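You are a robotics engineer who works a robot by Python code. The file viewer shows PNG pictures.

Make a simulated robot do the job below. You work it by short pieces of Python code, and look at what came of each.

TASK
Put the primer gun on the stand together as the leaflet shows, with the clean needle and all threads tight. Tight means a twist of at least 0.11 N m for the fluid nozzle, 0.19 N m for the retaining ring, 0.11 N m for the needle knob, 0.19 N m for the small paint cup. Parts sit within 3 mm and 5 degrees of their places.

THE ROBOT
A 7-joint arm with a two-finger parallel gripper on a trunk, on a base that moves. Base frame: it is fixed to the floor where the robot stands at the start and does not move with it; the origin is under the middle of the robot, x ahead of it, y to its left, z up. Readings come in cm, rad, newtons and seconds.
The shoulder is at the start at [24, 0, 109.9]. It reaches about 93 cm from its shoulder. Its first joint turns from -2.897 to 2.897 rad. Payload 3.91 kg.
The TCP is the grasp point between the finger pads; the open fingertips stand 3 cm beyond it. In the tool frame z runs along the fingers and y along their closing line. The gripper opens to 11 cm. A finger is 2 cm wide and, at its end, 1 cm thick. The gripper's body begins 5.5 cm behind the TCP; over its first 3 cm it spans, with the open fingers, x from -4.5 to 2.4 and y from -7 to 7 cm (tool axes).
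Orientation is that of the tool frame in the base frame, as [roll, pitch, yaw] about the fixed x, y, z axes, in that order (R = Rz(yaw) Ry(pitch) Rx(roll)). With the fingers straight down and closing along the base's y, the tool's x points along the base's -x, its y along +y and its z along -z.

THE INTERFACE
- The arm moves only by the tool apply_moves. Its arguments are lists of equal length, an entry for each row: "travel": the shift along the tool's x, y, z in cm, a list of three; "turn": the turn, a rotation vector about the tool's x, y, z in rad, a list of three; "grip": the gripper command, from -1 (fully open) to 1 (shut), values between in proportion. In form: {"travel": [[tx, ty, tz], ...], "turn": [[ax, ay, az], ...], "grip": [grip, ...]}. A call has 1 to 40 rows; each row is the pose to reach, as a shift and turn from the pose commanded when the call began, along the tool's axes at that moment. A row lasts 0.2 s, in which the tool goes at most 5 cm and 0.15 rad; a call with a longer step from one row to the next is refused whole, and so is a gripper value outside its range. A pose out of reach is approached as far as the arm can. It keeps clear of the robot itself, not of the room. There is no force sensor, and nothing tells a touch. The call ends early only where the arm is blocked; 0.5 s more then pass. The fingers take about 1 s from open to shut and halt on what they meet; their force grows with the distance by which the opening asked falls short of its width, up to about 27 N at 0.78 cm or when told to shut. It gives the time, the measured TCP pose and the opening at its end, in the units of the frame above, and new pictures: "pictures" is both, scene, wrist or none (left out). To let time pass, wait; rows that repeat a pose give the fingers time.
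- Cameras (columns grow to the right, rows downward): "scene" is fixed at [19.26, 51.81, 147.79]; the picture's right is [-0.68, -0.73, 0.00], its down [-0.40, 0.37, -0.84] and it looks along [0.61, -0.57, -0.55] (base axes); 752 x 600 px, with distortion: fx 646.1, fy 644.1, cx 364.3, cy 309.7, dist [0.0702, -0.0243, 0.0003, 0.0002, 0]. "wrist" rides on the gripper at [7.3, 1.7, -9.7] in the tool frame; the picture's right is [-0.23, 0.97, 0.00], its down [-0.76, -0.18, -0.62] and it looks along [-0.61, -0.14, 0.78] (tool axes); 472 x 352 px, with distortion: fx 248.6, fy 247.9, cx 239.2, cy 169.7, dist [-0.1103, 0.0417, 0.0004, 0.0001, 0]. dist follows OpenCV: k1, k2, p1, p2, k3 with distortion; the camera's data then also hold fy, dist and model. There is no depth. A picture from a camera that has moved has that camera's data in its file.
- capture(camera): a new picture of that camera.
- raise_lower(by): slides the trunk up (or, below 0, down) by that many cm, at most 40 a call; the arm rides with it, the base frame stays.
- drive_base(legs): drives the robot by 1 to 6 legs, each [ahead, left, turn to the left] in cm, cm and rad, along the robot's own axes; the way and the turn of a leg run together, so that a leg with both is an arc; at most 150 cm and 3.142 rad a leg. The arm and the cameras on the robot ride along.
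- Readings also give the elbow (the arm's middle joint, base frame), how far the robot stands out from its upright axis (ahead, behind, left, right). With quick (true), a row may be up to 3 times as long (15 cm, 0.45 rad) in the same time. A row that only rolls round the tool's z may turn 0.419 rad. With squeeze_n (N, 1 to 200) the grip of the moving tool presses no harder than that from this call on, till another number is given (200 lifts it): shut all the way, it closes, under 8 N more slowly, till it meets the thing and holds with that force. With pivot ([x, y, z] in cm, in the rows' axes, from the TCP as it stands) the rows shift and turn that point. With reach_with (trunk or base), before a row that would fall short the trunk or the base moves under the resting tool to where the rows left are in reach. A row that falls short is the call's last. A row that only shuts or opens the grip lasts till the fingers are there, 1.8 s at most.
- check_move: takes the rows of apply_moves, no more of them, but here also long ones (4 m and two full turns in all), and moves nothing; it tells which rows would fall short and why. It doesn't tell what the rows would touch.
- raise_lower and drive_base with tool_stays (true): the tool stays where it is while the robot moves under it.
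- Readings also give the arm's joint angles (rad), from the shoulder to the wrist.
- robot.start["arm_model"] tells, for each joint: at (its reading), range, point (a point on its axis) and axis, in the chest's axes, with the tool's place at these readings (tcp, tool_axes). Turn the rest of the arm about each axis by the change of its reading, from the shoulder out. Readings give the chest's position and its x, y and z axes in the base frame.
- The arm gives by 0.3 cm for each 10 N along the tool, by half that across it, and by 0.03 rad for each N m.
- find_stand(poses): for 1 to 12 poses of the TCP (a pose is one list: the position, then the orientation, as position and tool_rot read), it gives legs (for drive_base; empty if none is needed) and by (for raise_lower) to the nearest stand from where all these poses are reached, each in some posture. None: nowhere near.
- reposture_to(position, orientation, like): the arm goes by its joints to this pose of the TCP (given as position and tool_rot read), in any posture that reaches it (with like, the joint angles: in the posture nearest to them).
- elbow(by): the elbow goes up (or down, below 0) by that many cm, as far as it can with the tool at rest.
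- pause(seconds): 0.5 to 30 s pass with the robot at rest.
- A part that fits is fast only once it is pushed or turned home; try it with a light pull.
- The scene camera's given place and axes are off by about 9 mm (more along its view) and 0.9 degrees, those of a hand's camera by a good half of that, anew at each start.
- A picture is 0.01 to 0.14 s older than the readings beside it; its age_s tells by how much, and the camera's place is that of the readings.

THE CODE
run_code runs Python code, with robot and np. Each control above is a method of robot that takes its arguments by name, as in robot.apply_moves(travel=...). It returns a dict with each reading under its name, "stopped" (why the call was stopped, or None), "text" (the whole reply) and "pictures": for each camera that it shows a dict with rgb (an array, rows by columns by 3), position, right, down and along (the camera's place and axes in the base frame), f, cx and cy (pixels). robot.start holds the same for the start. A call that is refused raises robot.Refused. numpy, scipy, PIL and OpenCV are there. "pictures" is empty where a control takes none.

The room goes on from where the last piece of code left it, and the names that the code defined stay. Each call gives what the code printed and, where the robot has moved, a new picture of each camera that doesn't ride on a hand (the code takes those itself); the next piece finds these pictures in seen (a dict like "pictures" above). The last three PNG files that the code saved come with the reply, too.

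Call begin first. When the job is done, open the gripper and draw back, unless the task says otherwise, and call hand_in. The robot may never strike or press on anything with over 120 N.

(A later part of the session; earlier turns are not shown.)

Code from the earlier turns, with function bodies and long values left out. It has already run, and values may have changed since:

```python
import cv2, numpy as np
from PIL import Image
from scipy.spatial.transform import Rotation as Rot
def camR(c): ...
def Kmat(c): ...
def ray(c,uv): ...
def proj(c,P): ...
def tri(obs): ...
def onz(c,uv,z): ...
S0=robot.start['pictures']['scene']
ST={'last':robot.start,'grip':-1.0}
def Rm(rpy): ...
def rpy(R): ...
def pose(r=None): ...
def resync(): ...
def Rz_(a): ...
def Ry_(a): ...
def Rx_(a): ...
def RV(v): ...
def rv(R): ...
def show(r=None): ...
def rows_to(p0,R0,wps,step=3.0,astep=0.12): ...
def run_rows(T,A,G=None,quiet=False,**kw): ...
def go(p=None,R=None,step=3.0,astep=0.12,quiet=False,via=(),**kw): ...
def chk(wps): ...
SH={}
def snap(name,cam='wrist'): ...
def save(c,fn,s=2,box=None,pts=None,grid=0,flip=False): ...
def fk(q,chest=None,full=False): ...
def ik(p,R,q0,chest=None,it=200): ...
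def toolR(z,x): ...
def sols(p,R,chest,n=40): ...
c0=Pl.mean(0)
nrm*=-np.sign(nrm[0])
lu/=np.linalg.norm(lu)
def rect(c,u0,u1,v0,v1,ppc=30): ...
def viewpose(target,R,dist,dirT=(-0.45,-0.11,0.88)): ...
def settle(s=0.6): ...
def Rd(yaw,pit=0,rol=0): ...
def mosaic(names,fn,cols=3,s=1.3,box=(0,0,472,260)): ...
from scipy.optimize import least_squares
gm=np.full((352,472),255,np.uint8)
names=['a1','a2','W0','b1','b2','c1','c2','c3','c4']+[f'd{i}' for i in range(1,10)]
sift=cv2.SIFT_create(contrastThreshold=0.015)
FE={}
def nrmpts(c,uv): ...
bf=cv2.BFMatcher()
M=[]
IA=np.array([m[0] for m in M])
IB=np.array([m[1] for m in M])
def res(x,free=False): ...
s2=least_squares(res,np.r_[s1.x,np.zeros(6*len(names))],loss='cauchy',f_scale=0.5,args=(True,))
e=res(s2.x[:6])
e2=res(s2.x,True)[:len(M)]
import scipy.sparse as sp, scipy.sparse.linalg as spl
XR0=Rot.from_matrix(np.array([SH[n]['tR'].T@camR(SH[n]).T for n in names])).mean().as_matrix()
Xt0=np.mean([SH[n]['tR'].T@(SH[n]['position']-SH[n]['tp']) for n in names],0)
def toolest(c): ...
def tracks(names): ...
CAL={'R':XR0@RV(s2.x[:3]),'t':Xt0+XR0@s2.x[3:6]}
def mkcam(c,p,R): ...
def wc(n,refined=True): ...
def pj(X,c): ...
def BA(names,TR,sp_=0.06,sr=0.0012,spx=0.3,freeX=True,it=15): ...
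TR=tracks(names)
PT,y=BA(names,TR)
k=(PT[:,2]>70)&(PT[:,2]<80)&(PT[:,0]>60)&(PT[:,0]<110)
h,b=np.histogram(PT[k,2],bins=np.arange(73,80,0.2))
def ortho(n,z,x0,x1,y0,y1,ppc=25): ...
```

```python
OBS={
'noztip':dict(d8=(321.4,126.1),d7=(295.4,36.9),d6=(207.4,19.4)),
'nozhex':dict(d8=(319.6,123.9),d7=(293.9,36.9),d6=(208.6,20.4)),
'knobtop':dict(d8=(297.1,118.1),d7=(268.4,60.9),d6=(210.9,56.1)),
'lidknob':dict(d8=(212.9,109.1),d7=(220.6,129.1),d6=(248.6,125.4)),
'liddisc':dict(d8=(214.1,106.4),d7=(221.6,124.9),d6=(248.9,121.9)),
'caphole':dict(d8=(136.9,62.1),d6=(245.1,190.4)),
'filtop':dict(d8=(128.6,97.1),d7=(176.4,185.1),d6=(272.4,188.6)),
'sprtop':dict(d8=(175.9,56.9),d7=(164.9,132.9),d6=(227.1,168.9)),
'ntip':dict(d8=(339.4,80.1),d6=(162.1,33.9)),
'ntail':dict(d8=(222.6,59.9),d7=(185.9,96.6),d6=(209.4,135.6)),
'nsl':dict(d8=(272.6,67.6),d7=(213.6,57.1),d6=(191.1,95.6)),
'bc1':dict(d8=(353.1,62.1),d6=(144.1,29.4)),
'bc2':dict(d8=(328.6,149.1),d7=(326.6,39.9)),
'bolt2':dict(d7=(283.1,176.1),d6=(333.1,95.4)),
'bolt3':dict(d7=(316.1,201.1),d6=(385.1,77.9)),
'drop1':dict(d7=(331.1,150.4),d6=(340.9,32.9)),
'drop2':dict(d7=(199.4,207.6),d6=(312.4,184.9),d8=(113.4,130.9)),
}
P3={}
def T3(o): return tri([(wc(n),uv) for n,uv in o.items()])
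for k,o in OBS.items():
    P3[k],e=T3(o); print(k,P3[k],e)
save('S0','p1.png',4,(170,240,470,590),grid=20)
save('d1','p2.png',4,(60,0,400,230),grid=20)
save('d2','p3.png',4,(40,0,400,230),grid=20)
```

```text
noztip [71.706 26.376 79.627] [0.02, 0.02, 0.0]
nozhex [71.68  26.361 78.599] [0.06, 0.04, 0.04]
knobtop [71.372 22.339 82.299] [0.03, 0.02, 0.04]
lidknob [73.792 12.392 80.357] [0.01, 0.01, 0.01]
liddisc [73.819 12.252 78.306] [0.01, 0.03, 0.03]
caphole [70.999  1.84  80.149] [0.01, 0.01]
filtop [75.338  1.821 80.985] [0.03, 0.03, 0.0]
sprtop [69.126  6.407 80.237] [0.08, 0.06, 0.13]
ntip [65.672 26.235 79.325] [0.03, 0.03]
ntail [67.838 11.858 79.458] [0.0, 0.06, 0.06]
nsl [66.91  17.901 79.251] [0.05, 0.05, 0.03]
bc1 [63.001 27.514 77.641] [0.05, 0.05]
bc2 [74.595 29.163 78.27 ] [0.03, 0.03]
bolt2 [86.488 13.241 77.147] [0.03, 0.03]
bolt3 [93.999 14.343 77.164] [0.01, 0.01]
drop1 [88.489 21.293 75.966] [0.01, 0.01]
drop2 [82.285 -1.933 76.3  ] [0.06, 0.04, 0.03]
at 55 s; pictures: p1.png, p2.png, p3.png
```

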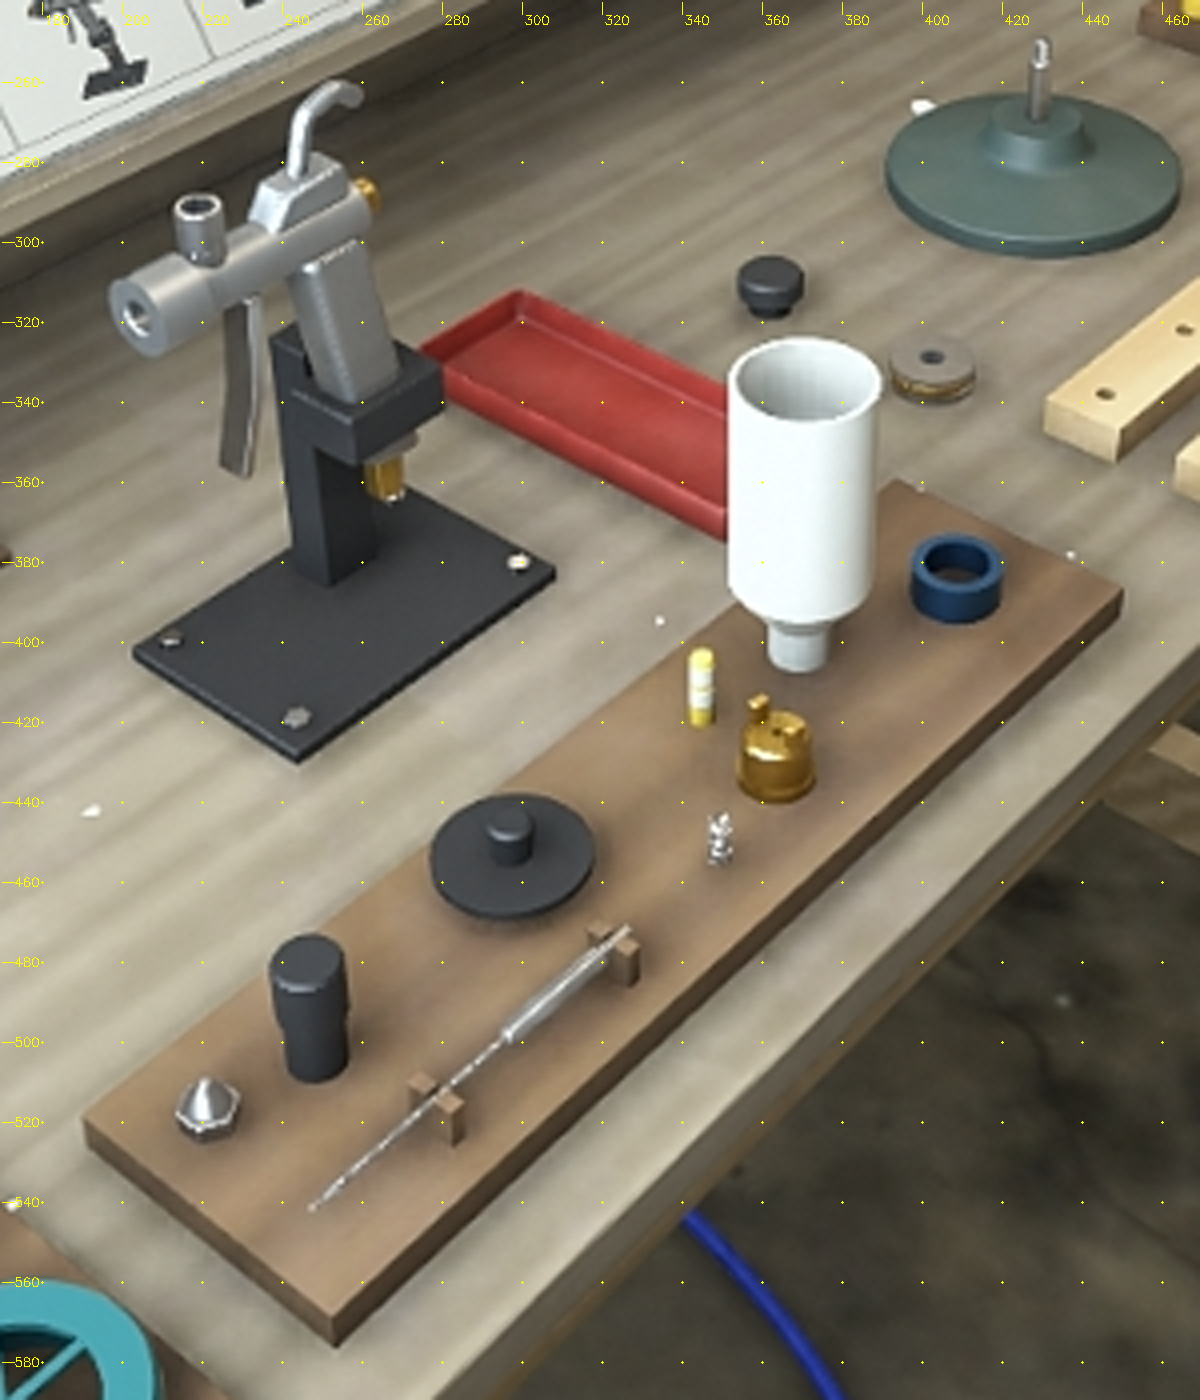

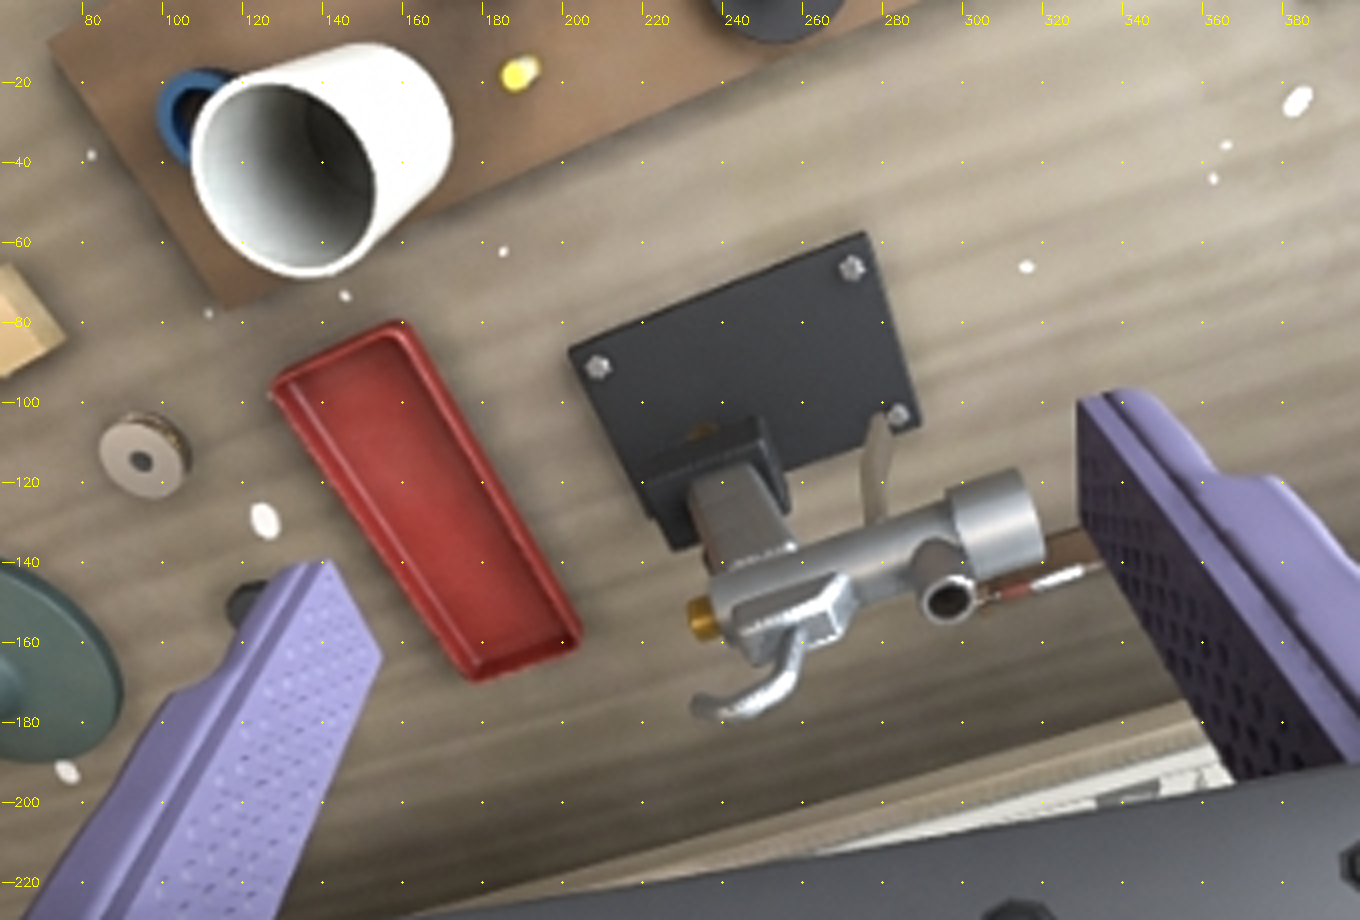

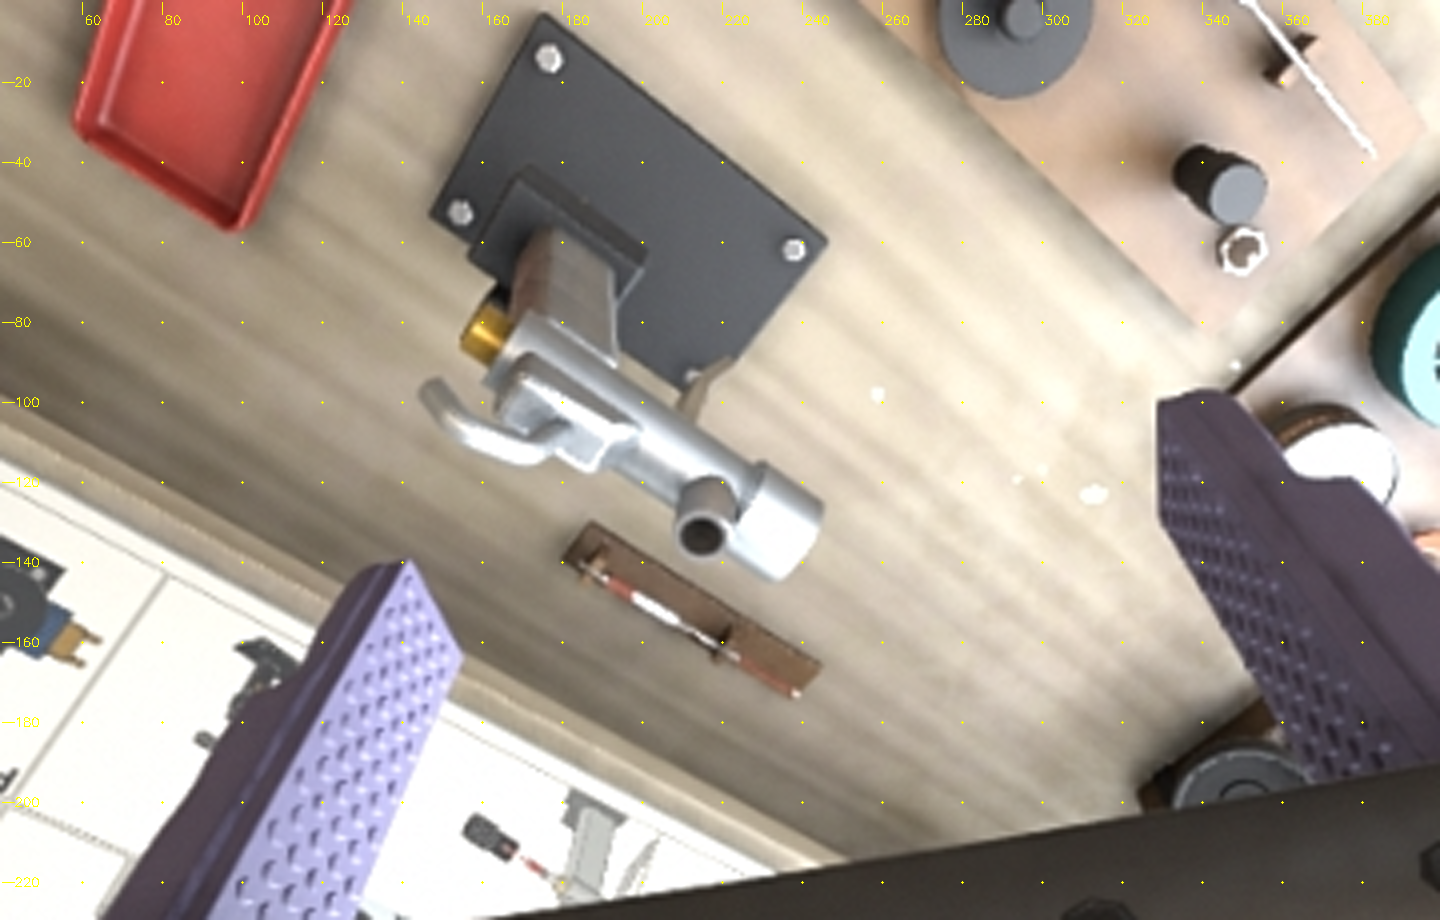

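```python
add={'bolt1':dict(d1=(209.1,91.1),d2=(176.6,14.1),d6=(348.1,167.6)),'bolt2':dict(d1=(272.6,66.4),d2=(237.9,61.9)),'bolt3':dict(d1=(284.1,102.9)),'inlet':dict(d1=(296.9,149.4),d2=(215.4,133.4)),
'drop1':dict(d1=(316.1,66.4),d2=(259.1,98.1)),'drop2':dict(d1=(185.4,62.4)),'filtop':dict(d1=(188.6,18.4)),'knobtop':dict(d2=(349.1,48.4)),'lidknob':dict(d2=(295.6,4.6)),'ntip':dict(d2=(383.6,38.9)),'nozhex':dict(d2=(350.1,62.4)),
'bc0':dict(d1=(71.6,10.4),d8=(8.1,8.4)),'washer':dict(d1=(94.9,114.9),d5=(327.7,158.3)),'cuptop':dict(d1=(131.1,44.6),d4=(171.5,116.5),d5=(254,136.5))}
for k,o in add.items():
    OBS.setdefault(k,{}).update(o); P3[k],e=T3(OBS[k]); print(k,P3[k],e)
SO=dict(noztip=(221.1,509.6),knobtop=(246.6,479.9),lidknob=(297.1,445.1),caphole=(363.9,422.4),filtop=(345.1,403.4),ntip=(247.4,541.9),ntail=(327.1,471.9),nsl=(296.6,498.6),bc1=(252.9,568.4),bolt2=(243.6,418.6),bolt3=(212.4,399.6),bolt1=(299.1,380.1),drop1=(192.4,442.4),drop2=(334.4,394.9),inlet=(219.1,291.1),washer=(402.4,328.9),cuptop=(370.9,334.6),bc0=(450.4,387.6))
# leaflet plane from BA points
k=(np.abs((PT-c0)@nrm)<1.5)&(np.abs((PT-c0)@lu)<21); Q=PT[k]
for _ in range(4):
    m=Q.mean(0);nn=np.linalg.svd(Q-m)[2][2];d=(Q-m)@nn;Q=Q[np.abs(d)<2*d.std()]
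nrm=nn*-np.sign(nn[0]); c0=c0-nrm*((c0-m)@nrm); lu=np.cross([0,0,1],nrm); lu/=np.linalg.norm(lu); lv=np.cross(nrm,lu); print('leaflet',c0,nrm,np.degrees(np.arctan2(lu[0],-lu[1])),len(Q))
def scam(x,c=S0):
    d=dict(c);R=Rot.from_matrix(camR(S0).T).as_matrix()@RV(x[:3]);d['position']=S0['position']+x[3:6];d['right'],d['down'],d['along']=R.T;return d
XP=[P3[k] for k in SO];UV=[SO[k] for k in SO]
def fitS():
    s=least_squares(lambda x:np.r_[(proj(scam(x),XP)-UV).ravel()/0.5,x[:3]/0.016,x[3:]/0.9],np.zeros(6),loss='soft_l1'); return s.x
SX=fitS()
for nm,(u,v) in [('c2',(-16,4)),('c2',(-7,-5)),('c3',(-16,-13)),('c3',(-7,-14)),('c4',(4,-14)),('c4',(14,-14)),('c1',(5,3)),('c1',(14,3)),('c4',(14,-5)),('c2',(-8,10))]:
    h=3.5 if v<9 else 2
    A_=cv2.GaussianBlur(cv2.cvtColor(rect(wc(nm),u-h,u+h,v-h,v+h,20),cv2.COLOR_RGB2GRAY),(0,0),2);B_=cv2.cvtColor(rect(scam(SX),u-h-1.5,u+h+1.5,v-h-1.5,v+h+1.5,20),cv2.COLOR_RGB2GRAY)
    _,sc,_,l=cv2.minMaxLoc(cv2.matchTemplate(B_,A_,cv2.TM_CCOEFF_NORMED)); du,dv=(l[0]-30)/20,-(l[1]-30)/20
    if sc>0.75: XP.append(c0+u*lu+v*lv);UV.append(tuple(proj(scam(SX),c0+(u+du)*lu+(v+dv)*lv)[0]))
    print(nm,round(sc,2),du,dv)
SX=fitS(); print(SX); print(np.round(proj(scam(SX),XP)-UV,1).tolist())
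def sc_(n): return scam(SX,SH[n])
```

```text
bolt1 [88.296  0.849 77.293] [0.03, 0.06, 0.03]
bolt2 [86.451 13.273 77.233] [0.04, 0.02, 0.04, 0.03]
bolt3 [93.818 14.413 77.434] [0.02, 0.05, 0.02]
inlet [89.797 12.973 99.265] [0.01, 0.01]
drop1 [88.379 21.315 76.253] [0.05, 0.02, 0.03, 0.06]
drop2 [82.32  -1.978 76.229] [0.06, 0.05, 0.02, 0.03]
filtop [75.331  1.857 81.039] [0.04, 0.03, 0.01, 0.01]
knobtop [71.385 22.353 82.528] [0.09, 0.03, 0.06, 0.11]
lidknob [73.825 12.397 80.323] [0.03, 0.02, 0.04, 0.09]
ntip [65.732 26.221 79.566] [0.08, 0.04, 0.08]
nozhex [71.702 26.379 78.546] [0.07, 0.02, 0.05, 0.07]
bc0 [ 69.62  -16.753  77.649] [0.04, 0.04]
washer [ 87.253 -23.492  77.17 ] [0.06, 0.06]
cuptop [75.657 -4.3   89.748] [0.24, 0.17, 0.07]
leaflet [113.354  11.985 110.458] [-0.858 -0.125  0.499] 8.270575261923968 287
c2 0.59 0.25 -0.15
c2 0.96 0.15 -0.1
c3 0.94 0.2 -0.05
c3 0.98 0.15 -0.05
c4 0.98 0.1 -0.05
c4 0.99 0.05 -0.05
c1 0.94 0.1 -0.15
c1 0.93 0.05 -0.15
c4 0.97 0.1 -0.1
c2 0.91 0.15 -0.15
[ 0.004  0.005 -0.014 -1.336  0.311 -0.183]
[[-0.2, 0.3], [0.2, -0.4], [-0.4, -0.1], [-0.1, -0.1], [-0.3, 0.3], [0.7, -3.6], [-0.8, -1.3], [-0.7, -0.0], [0.2, 0.4], [0.3, 0.7], [0.0, -0.9], [0.1, 0.1], [0.3, -0.4], [0.2, -0.1], [0.3, 0.3], [0.7, 1.1], [2.6, 7.1], [-0.3, -0.6], [-0.3, -0.0], [-0.5, 0.3], [-0.2, 0.2], [0.0, 0.2], [0.2, 0.2], [-0.0, -0.2], [0.2, -0.2], [-0.0, 0.1], [-0.2, -0.3]]
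at 55 s; pictures: none, as the robot has not moved
```

```python
YAW=8.4
G=np.array([-np.sin(np.radians(YAW)),np.cos(np.radians(YAW)),0]); Nn=np.array([G[1],-G[0],0]); UP=np.array([0,0,1.])
views=[('e1',[76,20,113],Rd(60,0)),('e2',[84,34,113],Rd(60,0)),('e3',[84,42,113],Rd(10,-10)),('e4',[88,26,111],Rd(-80,0))]
chk([(p,R) for n,p,R in views])
go([73,14,113],quiet=True)
for nm,p,R in views:
    go(p,R,step=3,astep=0.14,quiet=True); settle(0.8); show(); snap(nm); snap('s'+nm,'scene')
    if ST['last']['stopped']: break
mosaic([v[0] for v in views],'m.png',2,2)
```

```text
every row is in reach
t 58.6 pos [ 75.99  19.92 112.88] err(mm) [-0.1 -0.8 -1.2] rerr(tool,mrad) [-2.6  1.  -3.4] gap 11.01 q [0.745, 1.932, -1.244, 2.096, 2.049, -1.653, 0.38] stop None
t 61.1 pos [ 83.93  33.76 113.05] err(mm) [-0.7 -2.4  0.5] rerr(tool,mrad) [-3.6  1.  -3.4] gap 11.01 q [0.276, 1.957, -1.452, 1.618, 1.967, -1.663, 0.335] stop None
t 63.7 pos [ 84.01  42.07 113.07] err(mm) [0.1 0.7 0.7] rerr(tool,mrad) [-1.2  1.5 -2. ] gap 11.01 q [-0.019, 1.979, -1.621, 1.26, 2.135, -1.723, 1.126] stop None
t 67.2 pos [ 87.78  26.06 111.24] err(mm) [-2.2  0.6  2.4] rerr(tool,mrad) [-0.4  2.  -1.7] gap 11.01 q [0.457, 1.937, -1.47, 1.656, 1.948, -1.634, 2.625] stop None
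at 67 s; pictures: scene, m.png
```

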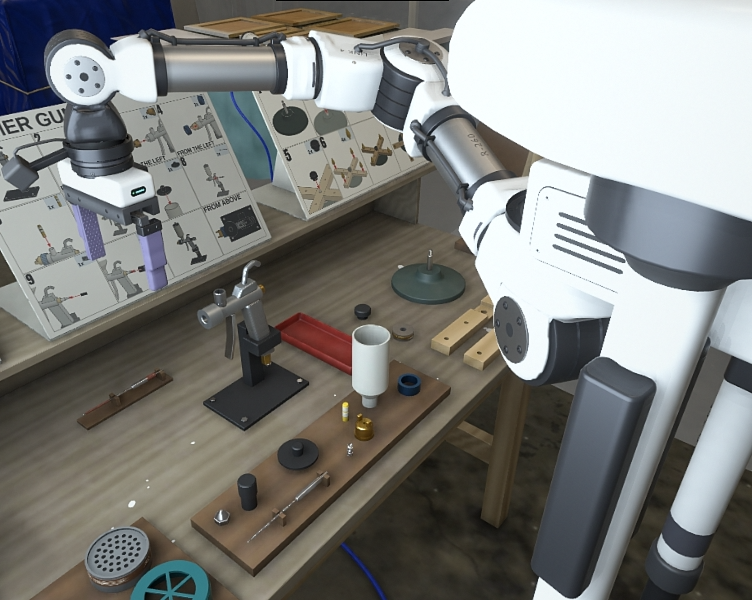

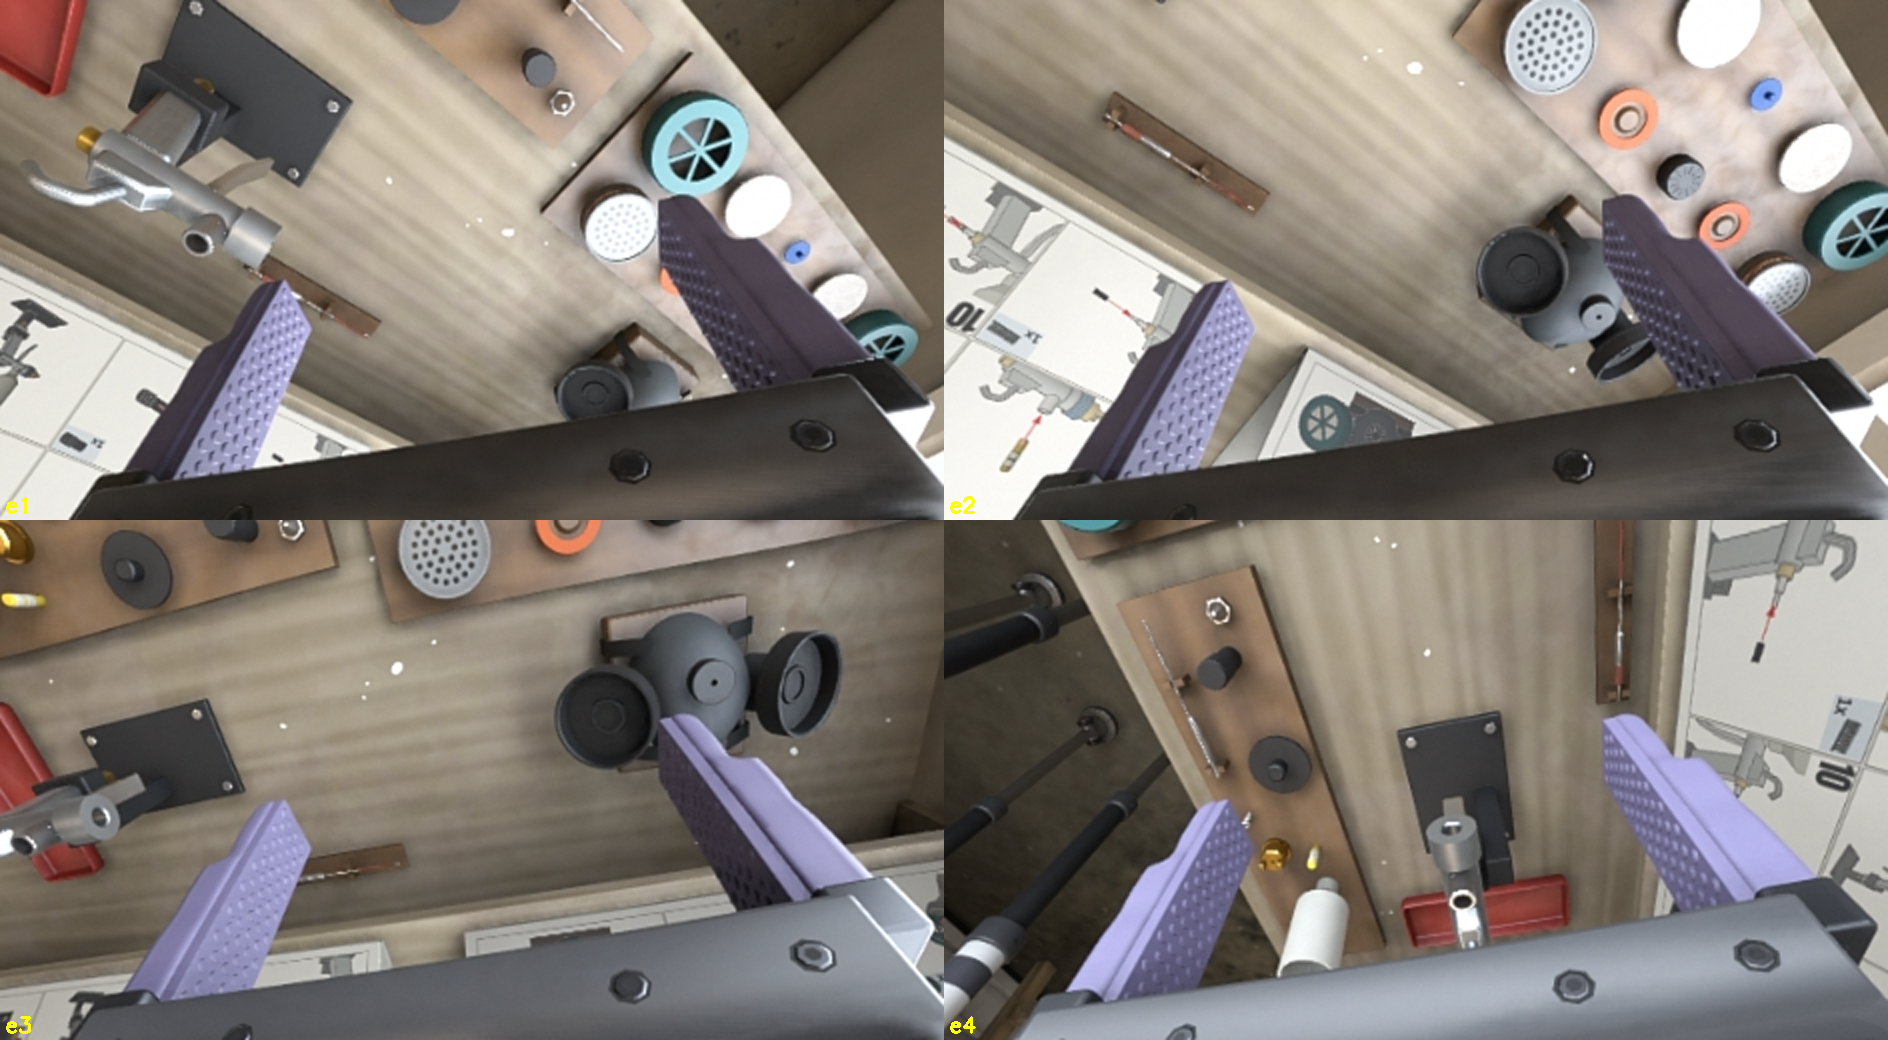

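```python
names=['a1','a2','b1','b2','c1','c2','c3','c4']+[f'd{i}' for i in range(1,10)]+['e1','e2','e3','e4']
TR=tracks(names); PT,y=BA(names,TR); print(CAL['t'],rv(XR0.T@CAL['R'])*1000)
for k,o in OBS.items(): P3[k],e=T3(o)
O=P3['inlet'].copy(); O[2]=0
def gl(P): return (np.array(P)-O)@np.array([Nn,G,UP]).T
def lg(n,g,z): return O+n*Nn+g*G+z*UP
print('resp top',T3(dict(e2=(326.5,158.5),e3=(357,81))),gl(T3(dict(e2=(326.5,158.5),e3=(357,81)))[0]))
print('resp cup',gl(T3(dict(e2=(289.5,134),e3=(303,99),e1=(296.5,196)))[0]))
print('front',T3(dict(e3=(50,148.5),e4=(254,153.5),d6=(450.6,105.6))),gl(T3(dict(e3=(50,148.5),e4=(254,153.5),d6=(450.6,105.6)))[0]))
# shelf edge planes
for nm,uvs in [('e4',[(354,40),(352,130)]),('e2',[(20,62),(130,139)]),('e1',[(10,125),(170,205)])]:
    print(nm,[gl(onz(wc(nm),uv,z))[[0,2]] for uv in uvs for z in (91,94)])
print('scene',[gl(onz(sc_('S0'),uv,z))[[0,2]] for uv in [(20,366),(300,227)] for z in (91,94)])
c=sc_('se4'); p,R=wc('e4')['T']
pts=[p+R@np.array([x,yy,z]) for x,yy,z in [(0,0,0),(0,5.5,3),(0,-5.5,3),(0,0,-5.5),(0,0,-13.5),(0,0,-20.5),tuple(CAL['t']),(10,2.3,-13),(12,2.8,-13)]]
o=save('se4',None,4,(0,20,220,310),grid=20)
for u,v in proj(c,pts): cv2.circle(o,(int((u+.5)*4),int((v-20+.5)*4)),4,(255,0,0),-1)
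Image.fromarray(o).save('p1.png')
save('e4','p2.png',4,(200,60,472,240),grid=20)
```

```text
obs 2522 pts 951 med px 0.1527522946865303 dX [-0.153  0.401  0.421  0.689 -0.585 -0.253] sd [0.227 0.215 0.582 0.505 0.569 0.668]
[ 7.218  1.875 -9.963] [6.813 6.876 2.447]
resp top (array([84.394, 58.861, 86.294]), [0.03, 0.03]) [ 1.359 46.168 86.294]
resp cup [ 3.112 38.523 83.597]
front (array([89.518, 16.111, 95.888]), [0.03, 0.03, 0.02]) [ 0.183  3.128 95.888]
e4 [array([13.573, 91.   ]), array([12.382, 94.   ]), array([14.062, 91.   ]), array([12.822, 94.   ])]
e2 [array([14.334, 91.   ]), array([12.169, 94.   ]), array([16.242, 91.   ]), array([13.899, 94.   ])]
e1 [array([15.477, 91.   ]), array([12.28, 94.  ]), array([15.159, 91.   ]), array([11.991, 94.   ])]
scene [array([16.468, 91.   ]), array([12.13, 94.  ]), array([18.229, 91.   ]), array([13.798, 94.   ])]
at 67 s; pictures: p1.png, p2.png
```

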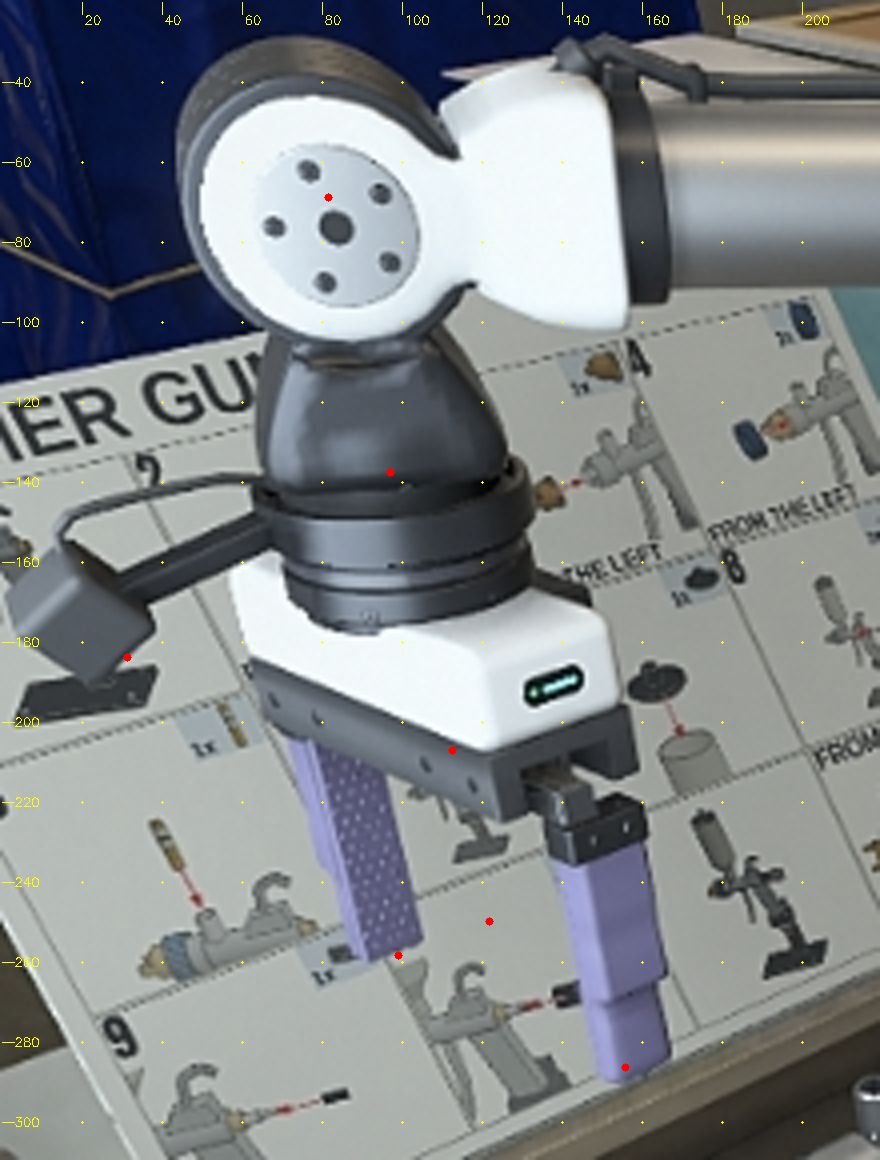

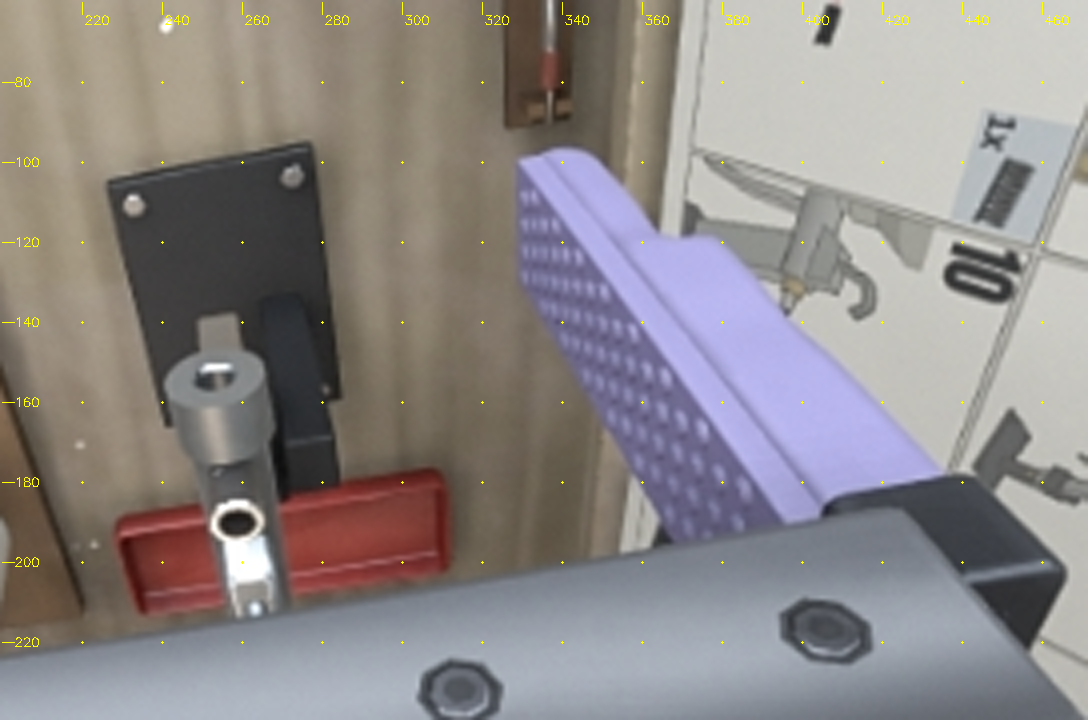

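```python
go([72,16,116],Rd(-20,0),quiet=True); show()
def RF(phi): # tool along -G, tool x rotated from up by phi (deg, + toward the robot)
    return toolR(-G,UP)@Rz_(np.radians(phi))
def RB(phi): # tool along +G, tool x rotated from up by phi (deg, + toward the shelf)
    return toolR(G,UP)@Rz_(np.radians(phi))
for nm,p,R in [('B',lg(0,7,96),RF(0)),('B2',lg(0,17,96),RF(0)),('A',[71.7,26.4,81],Rd(-90)),('A2',[74,-11.5,81],Rd(-90)),('H',[68,16,112],Rd(-90))]:
    print(nm)
    S_=[s_ for s_ in sols(p,R,None,80) if s_[1][0]<0 and s_[1][1]>0 and s_[1][2]>0]
    for s_ in S_[:5]: print('  ',round(s_[0],2),s_[1],s_[2])
```

```text
t 69.4 pos [ 71.81  15.94 116.29] err(mm) [-1.9 -0.6  2.9] rerr(tool,mrad) [-4.6 -4.  -3.5] gap 11.01 q [0.841, 1.852, -1.042, 2.194, 2.115, -1.799, 1.838] stop None
B
   0.63 [-1.377  1.383  1.851  1.39   0.078  1.373  1.883] [ 51.454  38.805 107.303]
   0.54 [-1.407  1.062  1.469  1.39   0.517  1.468  1.572] [49.951 35.565 97.768]
   0.49 [-1.391  0.976  1.356  1.39   0.628  1.515  1.498] [50.137 34.077 95.433]
   0.45 [-1.371  0.915  1.268  1.39   0.706  1.554  1.448] [50.427 32.86  93.852]
   0.42 [-1.351  0.871  1.199  1.39   0.762  1.586  1.413] [50.724 31.899 92.761]
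B2
   0.35 [-1.348  1.432  1.913  1.094  0.001  1.654  1.939] [ 52.437  38.805 108.813]
   0.27 [-1.373  1.111  1.382  1.094  0.5    1.734  1.626] [51.124 36.187 99.612]
   0.23 [-1.352  1.04   1.251  1.094  0.61   1.773  1.562] [51.459 35.074 97.72 ]
   0.17 [-1.303  0.947  1.055  1.094  0.759  1.838  1.481] [52.302 33.273 95.346]
   0.15 [-1.286  0.924  1.003  1.094  0.796  1.856  1.461] [52.577 32.782 94.806]
A
   0.39 [-1.757  1.325  1.84   2.18  -1.216 -1.498  1.101] [ 38.262  39.659 105.326]
   0.39 [-1.749  1.353  1.853  2.18  -1.23  -1.471  1.091] [ 38.487  39.924 106.261]
   0.39 [-1.609  1.706  2.047  2.18   1.739  1.104 -2.149] [ 43.105  40.915 118.217]
   0.39 [-1.635  1.653  2.014  2.18   1.765  1.162 -2.138] [ 42.206  41.065 116.427]
   0.39 [-1.685  1.539  1.948  2.18   1.82   1.283 -2.109] [ 40.519  41.014 112.544]
A2
   0.37 [-0.532  1.714  2.055  2.199 -1.395 -1.096 -0.104] [ 73.837  20.423 118.504]
   0.37 [-0.583  1.609  1.991  2.199 -1.346 -1.211 -0.078] [ 73.189  22.083 114.91 ]
   0.23 [-0.754  1.03   1.718  2.199  2.095  1.773 -3.002] [66.031 23.337 95.992]
   0.09 [-0.254  2.07   2.375  2.199 -1.597 -0.655 -0.146] [ 73.725  10.784 129.988]
   0.05 [-0.782  0.808  1.621  2.199  2.247  1.957 -2.871] [62.223 20.692 89.989]
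H
   0.2 [-1.657  1.819  1.076  2.365 -2.101 -1.718  0.759] [ 41.468  39.553 125.45 ]
   0.2 [-1.72   1.935  1.111  2.366 -2.149 -1.607  0.828] [ 39.551  38.106 129.279]
   0.2 [-1.65   1.808  1.072  2.366  1.044  1.729 -2.389] [ 41.68   39.661 125.082]
   0.07 [-1.527  1.603  0.991  2.366  1.112  1.939 -2.506] [ 45.853  40.686 118.088]
   0.01 [-1.49   1.547  0.964  2.365 -2.015 -2.     0.604] [ 47.152  40.616 116.136]
at 69 s; pictures: scene
```

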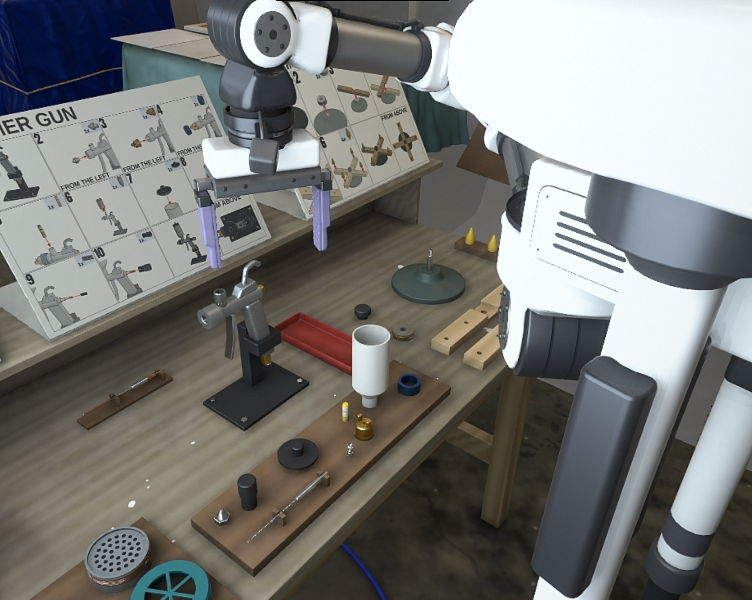

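```python
def preview(q0,q1,n=10):
    for t in np.linspace(0,1,n+1):
        p,R,P,_=fk(np.array(q0)*(1-t)+np.array(q1)*t,None,True); print(round(t,1),'tcp',p.round(0),'wrist',P[5].round(0),'elbow',P[3].round(0),'z',R[:,2].round(1))
qn=ST['last']['joint angles']
qH,e=ik(np.array([72,20,116.]),Rd(60),[-1.5,1.9,1.2,2.2,1.0,1.7,1.3]); print(qH,e)
preview(qn,qH)
Rf=toolR([1,0,0.3],[0,0,-1])
qA,e=ik(np.array([85,8,130.]),Rf,[0.9,1.5,-1.0,2.1,1.0,-1.2,1.5]); print(qA,e)
```

```text
[-1.633  1.886  1.092  2.152  1.036  1.768  1.443] 3.0945778378021954e-07
0.0 tcp [ 72.  16. 116.] wrist [ 72.  16. 137.] elbow [ 66. -18. 127.] z [ 0.  0. -1.]
0.1 tcp [ 67.  31. 125.] wrist [ 65.  20. 143.] elbow [ 71. -12. 127.] z [ 0.1  0.5 -0.8]
0.2 tcp [ 55.  39. 139.] wrist [ 57.  21. 147.] elbow [ 74.  -5. 128.] z [-0.1  0.9 -0.4]
0.3 tcp [ 40.  35. 152.] wrist [ 51.  18. 151.] elbow [ 75.   3. 128.] z [-0.5  0.9  0.1]
0.4 tcp [ 31.  20. 163.] wrist [ 48.  13. 153.] elbow [ 74.  11. 129.] z [-0.8  0.4  0.5]
0.5 tcp [ 34.   1. 167.] wrist [ 48.   7. 154.] elbow [ 72.  18. 129.] z [-0.7 -0.3  0.6]
0.6 tcp [ 47. -14. 163.] wrist [ 52.   3. 153.] elbow [ 69.  24. 129.] z [-0.3 -0.8  0.5]
0.7 tcp [ 64. -18. 152.] wrist [ 59.   2. 151.] elbow [ 64.  30. 129.] z [ 0.3 -1.   0.1]
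0.8 tcp [ 77. -10. 138.] wrist [ 65.   4. 147.] elbow [ 57.  34. 129.] z [ 0.6 -0.7 -0.4]
0.9 tcp [ 80.   5. 125.] wrist [ 70.  11. 142.] elbow [ 50.  37. 128.] z [ 0.5 -0.3 -0.8]
1.0 tcp [ 72.  20. 116.] wrist [ 72.  20. 136.] elbow [ 42.  39. 128.] z [ 0.  0. -1.]
[ 1.191  1.659 -1.22   2.566  0.067 -1.425  1.51 ] 0.0728679628539498
at 69 s; pictures: none, as the robot has not moved
```

```python
go([72,16,119],quiet=True)
def repost(p,R,like):
    try:
        r=robot.reposture_to(position=list(map(float,p)),orientation=rpy(R).tolist(),like=list(map(float,like))); ST['last']=r; ST['cp']=np.array(p,float);ST['cR']=R; print(r['text']); show(); return True
    except robot.Refused as ex: print('refused',ex); return False
repost([72,20,119],Rd(60),qH)
```

```text
refused it found no way there; nothing moved
at 70 s; pictures: scene
```

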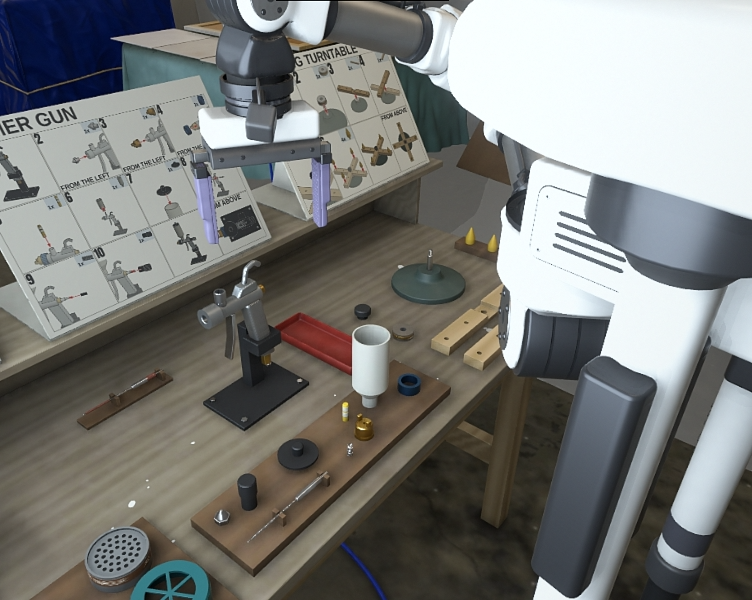

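```python
qn=ST['last']['joint angles']
WP=[qn,[0.7,1.8,-0.9,1.7,1.8,-1.0,1.7],[0.35,1.7,-0.5,1.3,1.6,-0.4,1.6],[-0.25,1.7,0.3,1.3,1.4,0.35,1.6],[-0.95,1.8,0.85,1.7,1.15,1.0,1.5],list(qH)]
for a,b in zip(WP[:-1],WP[1:]): preview(a,b,3)
```

```text
0.0 tcp [ 72.  16. 119.] wrist [ 72.  16. 140.] elbow [ 66. -18. 128.] z [ 0.  0. -1.]
0.3 tcp [ 78.  22. 124.] wrist [ 76.  14. 143.] elbow [ 67. -17. 127.] z [ 0.1  0.4 -0.9]
0.7 tcp [ 85.  26. 131.] wrist [ 79.  13. 145.] elbow [ 68. -16. 126.] z [ 0.3  0.7 -0.7]
1.0 tcp [ 92.  27. 139.] wrist [ 83.  10. 147.] elbow [ 70. -15. 125.] z [ 0.4  0.8 -0.4]
0.0 tcp [ 92.  27. 139.] wrist [ 83.  10. 147.] elbow [ 70. -15. 125.] z [ 0.4  0.8 -0.4]
0.3 tcp [ 94.  28. 150.] wrist [ 84.   9. 151.] elbow [ 72. -12. 124.] z [ 0.5  0.9 -0. ]
0.7 tcp [ 95.  25. 160.] wrist [ 86.   8. 153.] elbow [ 74.  -9. 124.] z [0.4 0.8 0.3]
1.0 tcp [ 98.  20. 166.] wrist [ 89.   6. 154.] elbow [ 75.  -6. 123.] z [0.4 0.7 0.6]
0.0 tcp [ 98.  20. 166.] wrist [ 89.   6. 154.] elbow [ 75.  -6. 123.] z [0.4 0.7 0.6]
0.3 tcp [ 90.  14. 176.] wrist [ 86.   7. 157.] elbow [ 76.   0. 123.] z [0.2 0.3 0.9]
0.7 tcp [ 88.   3. 178.] wrist [ 85.   6. 158.] elbow [ 77.   7. 123.] z [ 0.1 -0.1  1. ]
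1.0 tcp [ 92.  -6. 173.] wrist [ 87.   5. 157.] elbow [ 76.  13. 123.] z [ 0.2 -0.6  0.8]
0.0 tcp [ 92.  -6. 173.] wrist [ 87.   5. 157.] elbow [ 76.  13. 123.] z [ 0.2 -0.6  0.8]
0.3 tcp [ 90. -10. 166.] wrist [ 84.   7. 156.] elbow [ 73.  20. 124.] z [ 0.3 -0.8  0.5]
0.7 tcp [ 91. -10. 155.] wrist [ 82.   8. 153.] elbow [ 69.  26. 125.] z [ 0.4 -0.9  0.1]
1.0 tcp [ 92.  -6. 141.] wrist [ 82.  10. 148.] elbow [ 64.  31. 125.] z [ 0.5 -0.8 -0.3]
0.0 tcp [ 92.  -6. 141.] wrist [ 82.  10. 148.] elbow [ 64.  31. 125.] z [ 0.5 -0.8 -0.3]
0.3 tcp [ 89.   2. 131.] wrist [ 79.  14. 145.] elbow [ 57.  36. 126.] z [ 0.5 -0.6 -0.7]
0.7 tcp [ 82.  12. 122.] wrist [ 76.  17. 141.] elbow [ 50.  38. 127.] z [ 0.3 -0.3 -0.9]
1.0 tcp [ 72.  20. 116.] wrist [ 72.  20. 136.] elbow [ 42.  39. 128.] z [-0.  0. -1.]
at 70 s; pictures: none, as the robot has not moved
```

```python
def goq(q):
    p,R=fk(q); 
    try:
        r=robot.reposture_to(position=list(map(float,p)),orientation=rpy(R).tolist(),like=list(map(float,q))); ST['last']=r; ST['cp']=p;ST['cR']=R; show(); return True
    except robot.Refused as ex: print('refused',ex); return False
ok=goq(WP[1]); snap('u1'); save('u1','p1.png',1.5)
if ok:
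    ok=goq([0.55,1.7,-0.8,1.4,1.7,-0.7,1.6]); snap('u2'); save('u2','p2.png',1.5); print(SH['u2']['position'],SH['u2']['along'],SH['u2']['down'])
```

```text
t 72.0 pos [ 92.27  27.04 139.2 ] err(mm) [ 0.  -0.4 -0.4] rerr(tool,mrad) [2.3 3.1 3.7] gap 11.01 q [0.859, 2.033, -1.094, 1.693, 2.147, -0.749, 1.552] stop None
t 73.2 pos [102.35  23.6  149.15] err(mm) [-1.2  0.3  0.4] rerr(tool,mrad) [-2.7  1.3  0.8] gap 11.01 q [0.688, 1.868, -1.025, 1.405, 2.053, -0.494, 1.485] stop None
[ 91.07  19.23 150.72] [ 0.93   0.339 -0.141] [ 0.282 -0.906 -0.314]
at 73 s; pictures: scene, p1.png, p2.png
```

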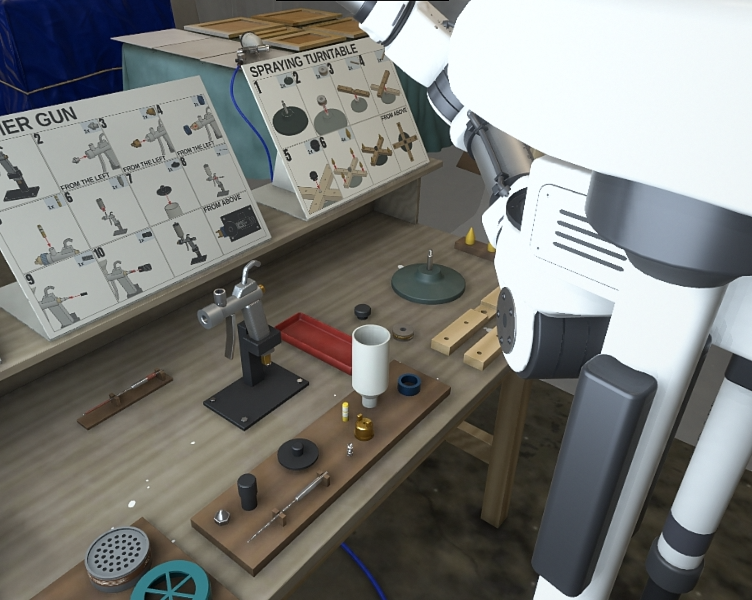

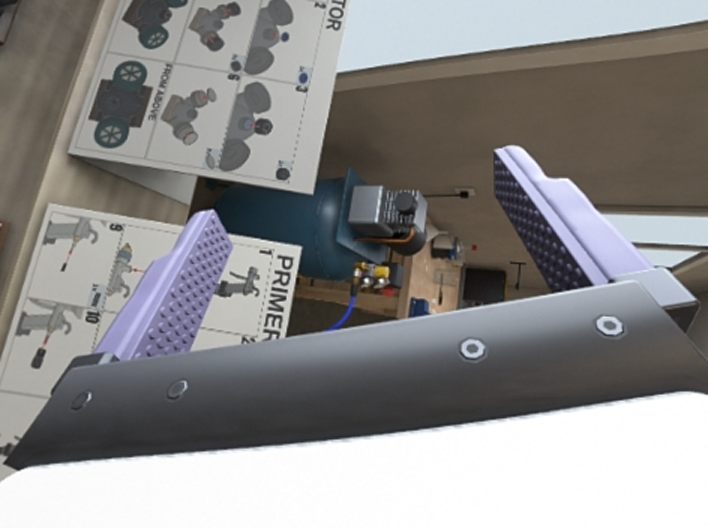

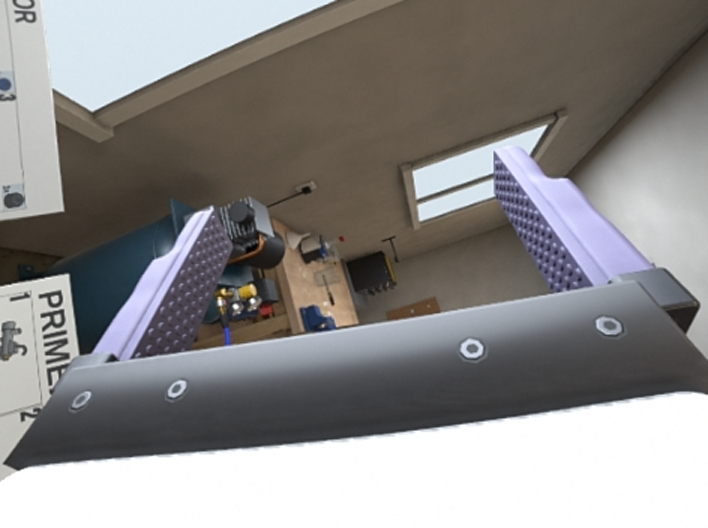

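```python
for q in [[0.3,1.6,-0.45,1.0,1.6,-0.3,1.6],[-0.25,1.6,0.35,1.0,1.4,0.35,1.6],[-0.7,1.7,0.8,1.4,1.2,0.8,1.5]]:
    if not goq(q): break
print(ST['last']['elbow'])
```

```text
t 75.1 pos [113.45  10.41 158.18] err(mm) [-1.   1.2  1.1] rerr(tool,mrad) [ 0.4 -1.5  3.2] gap 11.01 q [0.593, 1.911, -1.192, 1.005, 1.265, 0.187, 2.712] stop None
t 78.8 pos [111.41  -1.12 160.33] err(mm) [-0.2 -0.5 -0.4] rerr(tool,mrad) [-1.6  0.3  2. ] gap 11.01 q [-0.44, 1.705, 0.738, 1.009, 0.527, 0.164, 2.087] stop None
t 80.4 pos [101.95  -6.65 147.88] err(mm) [ 0.8  0.3 -1.2] rerr(tool,mrad) [-0.7 -1.2  2.3] gap 11.01 q [-0.702, 1.712, 0.812, 1.391, 1.185, 0.792, 1.508] stop None
[69.79, 25.63, 122.36]
at 80 s; pictures: scene
```

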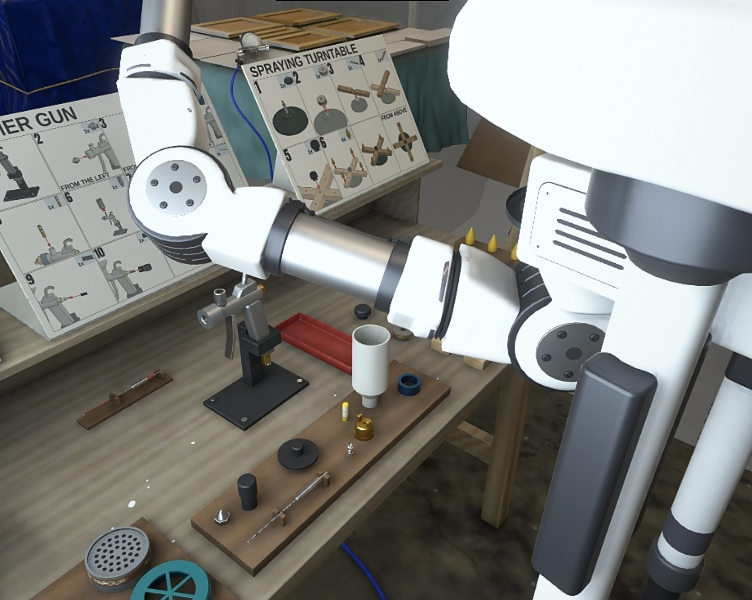

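```python
for q in [[-1.1,1.8,1.0,1.75,1.1,1.25,1.45],[-1.45,1.88,1.15,2.0,1.05,1.6,1.45]]:
    if not goq(q): break
go([76,24,114],Rd(90)); print(ST['last']['elbow'])
chk([(lg(-5,16,106),RF(0)),(lg(0,16,98),RF(0)),(lg(0,10,96),RF(0))])
```

```text
t 82.0 pos [ 92.03   2.   129.62] err(mm) [-0.7  0.1 -0.2] rerr(tool,mrad) [ 5.4 -0.1 -0. ] gap 11.01 q [-1.183, 1.936, 1.105, 1.754, 0.937, 1.114, 1.534] stop None
t 83.3 pos [ 80.03  15.73 116.98] err(mm) [-0.5 -0.2 -0.7] rerr(tool,mrad) [ 1.4 -4.6 -3.7] gap 11.01 q [-1.449, 1.868, 1.141, 2.005, 1.061, 1.609, 1.438] stop None
t 84.8 pos [ 76.    23.83 113.93] err(mm) [ 0.  -1.7 -0.7] rerr(tool,mrad) [ 4.6 -0.  -2.8] gap 11.01 q [-1.62, 1.958, 1.257, 2.026, 1.086, 1.658, 1.077] stop None
[42.9, 37.98, 129.44]
every row is in reach
at 85 s; pictures: scene
```

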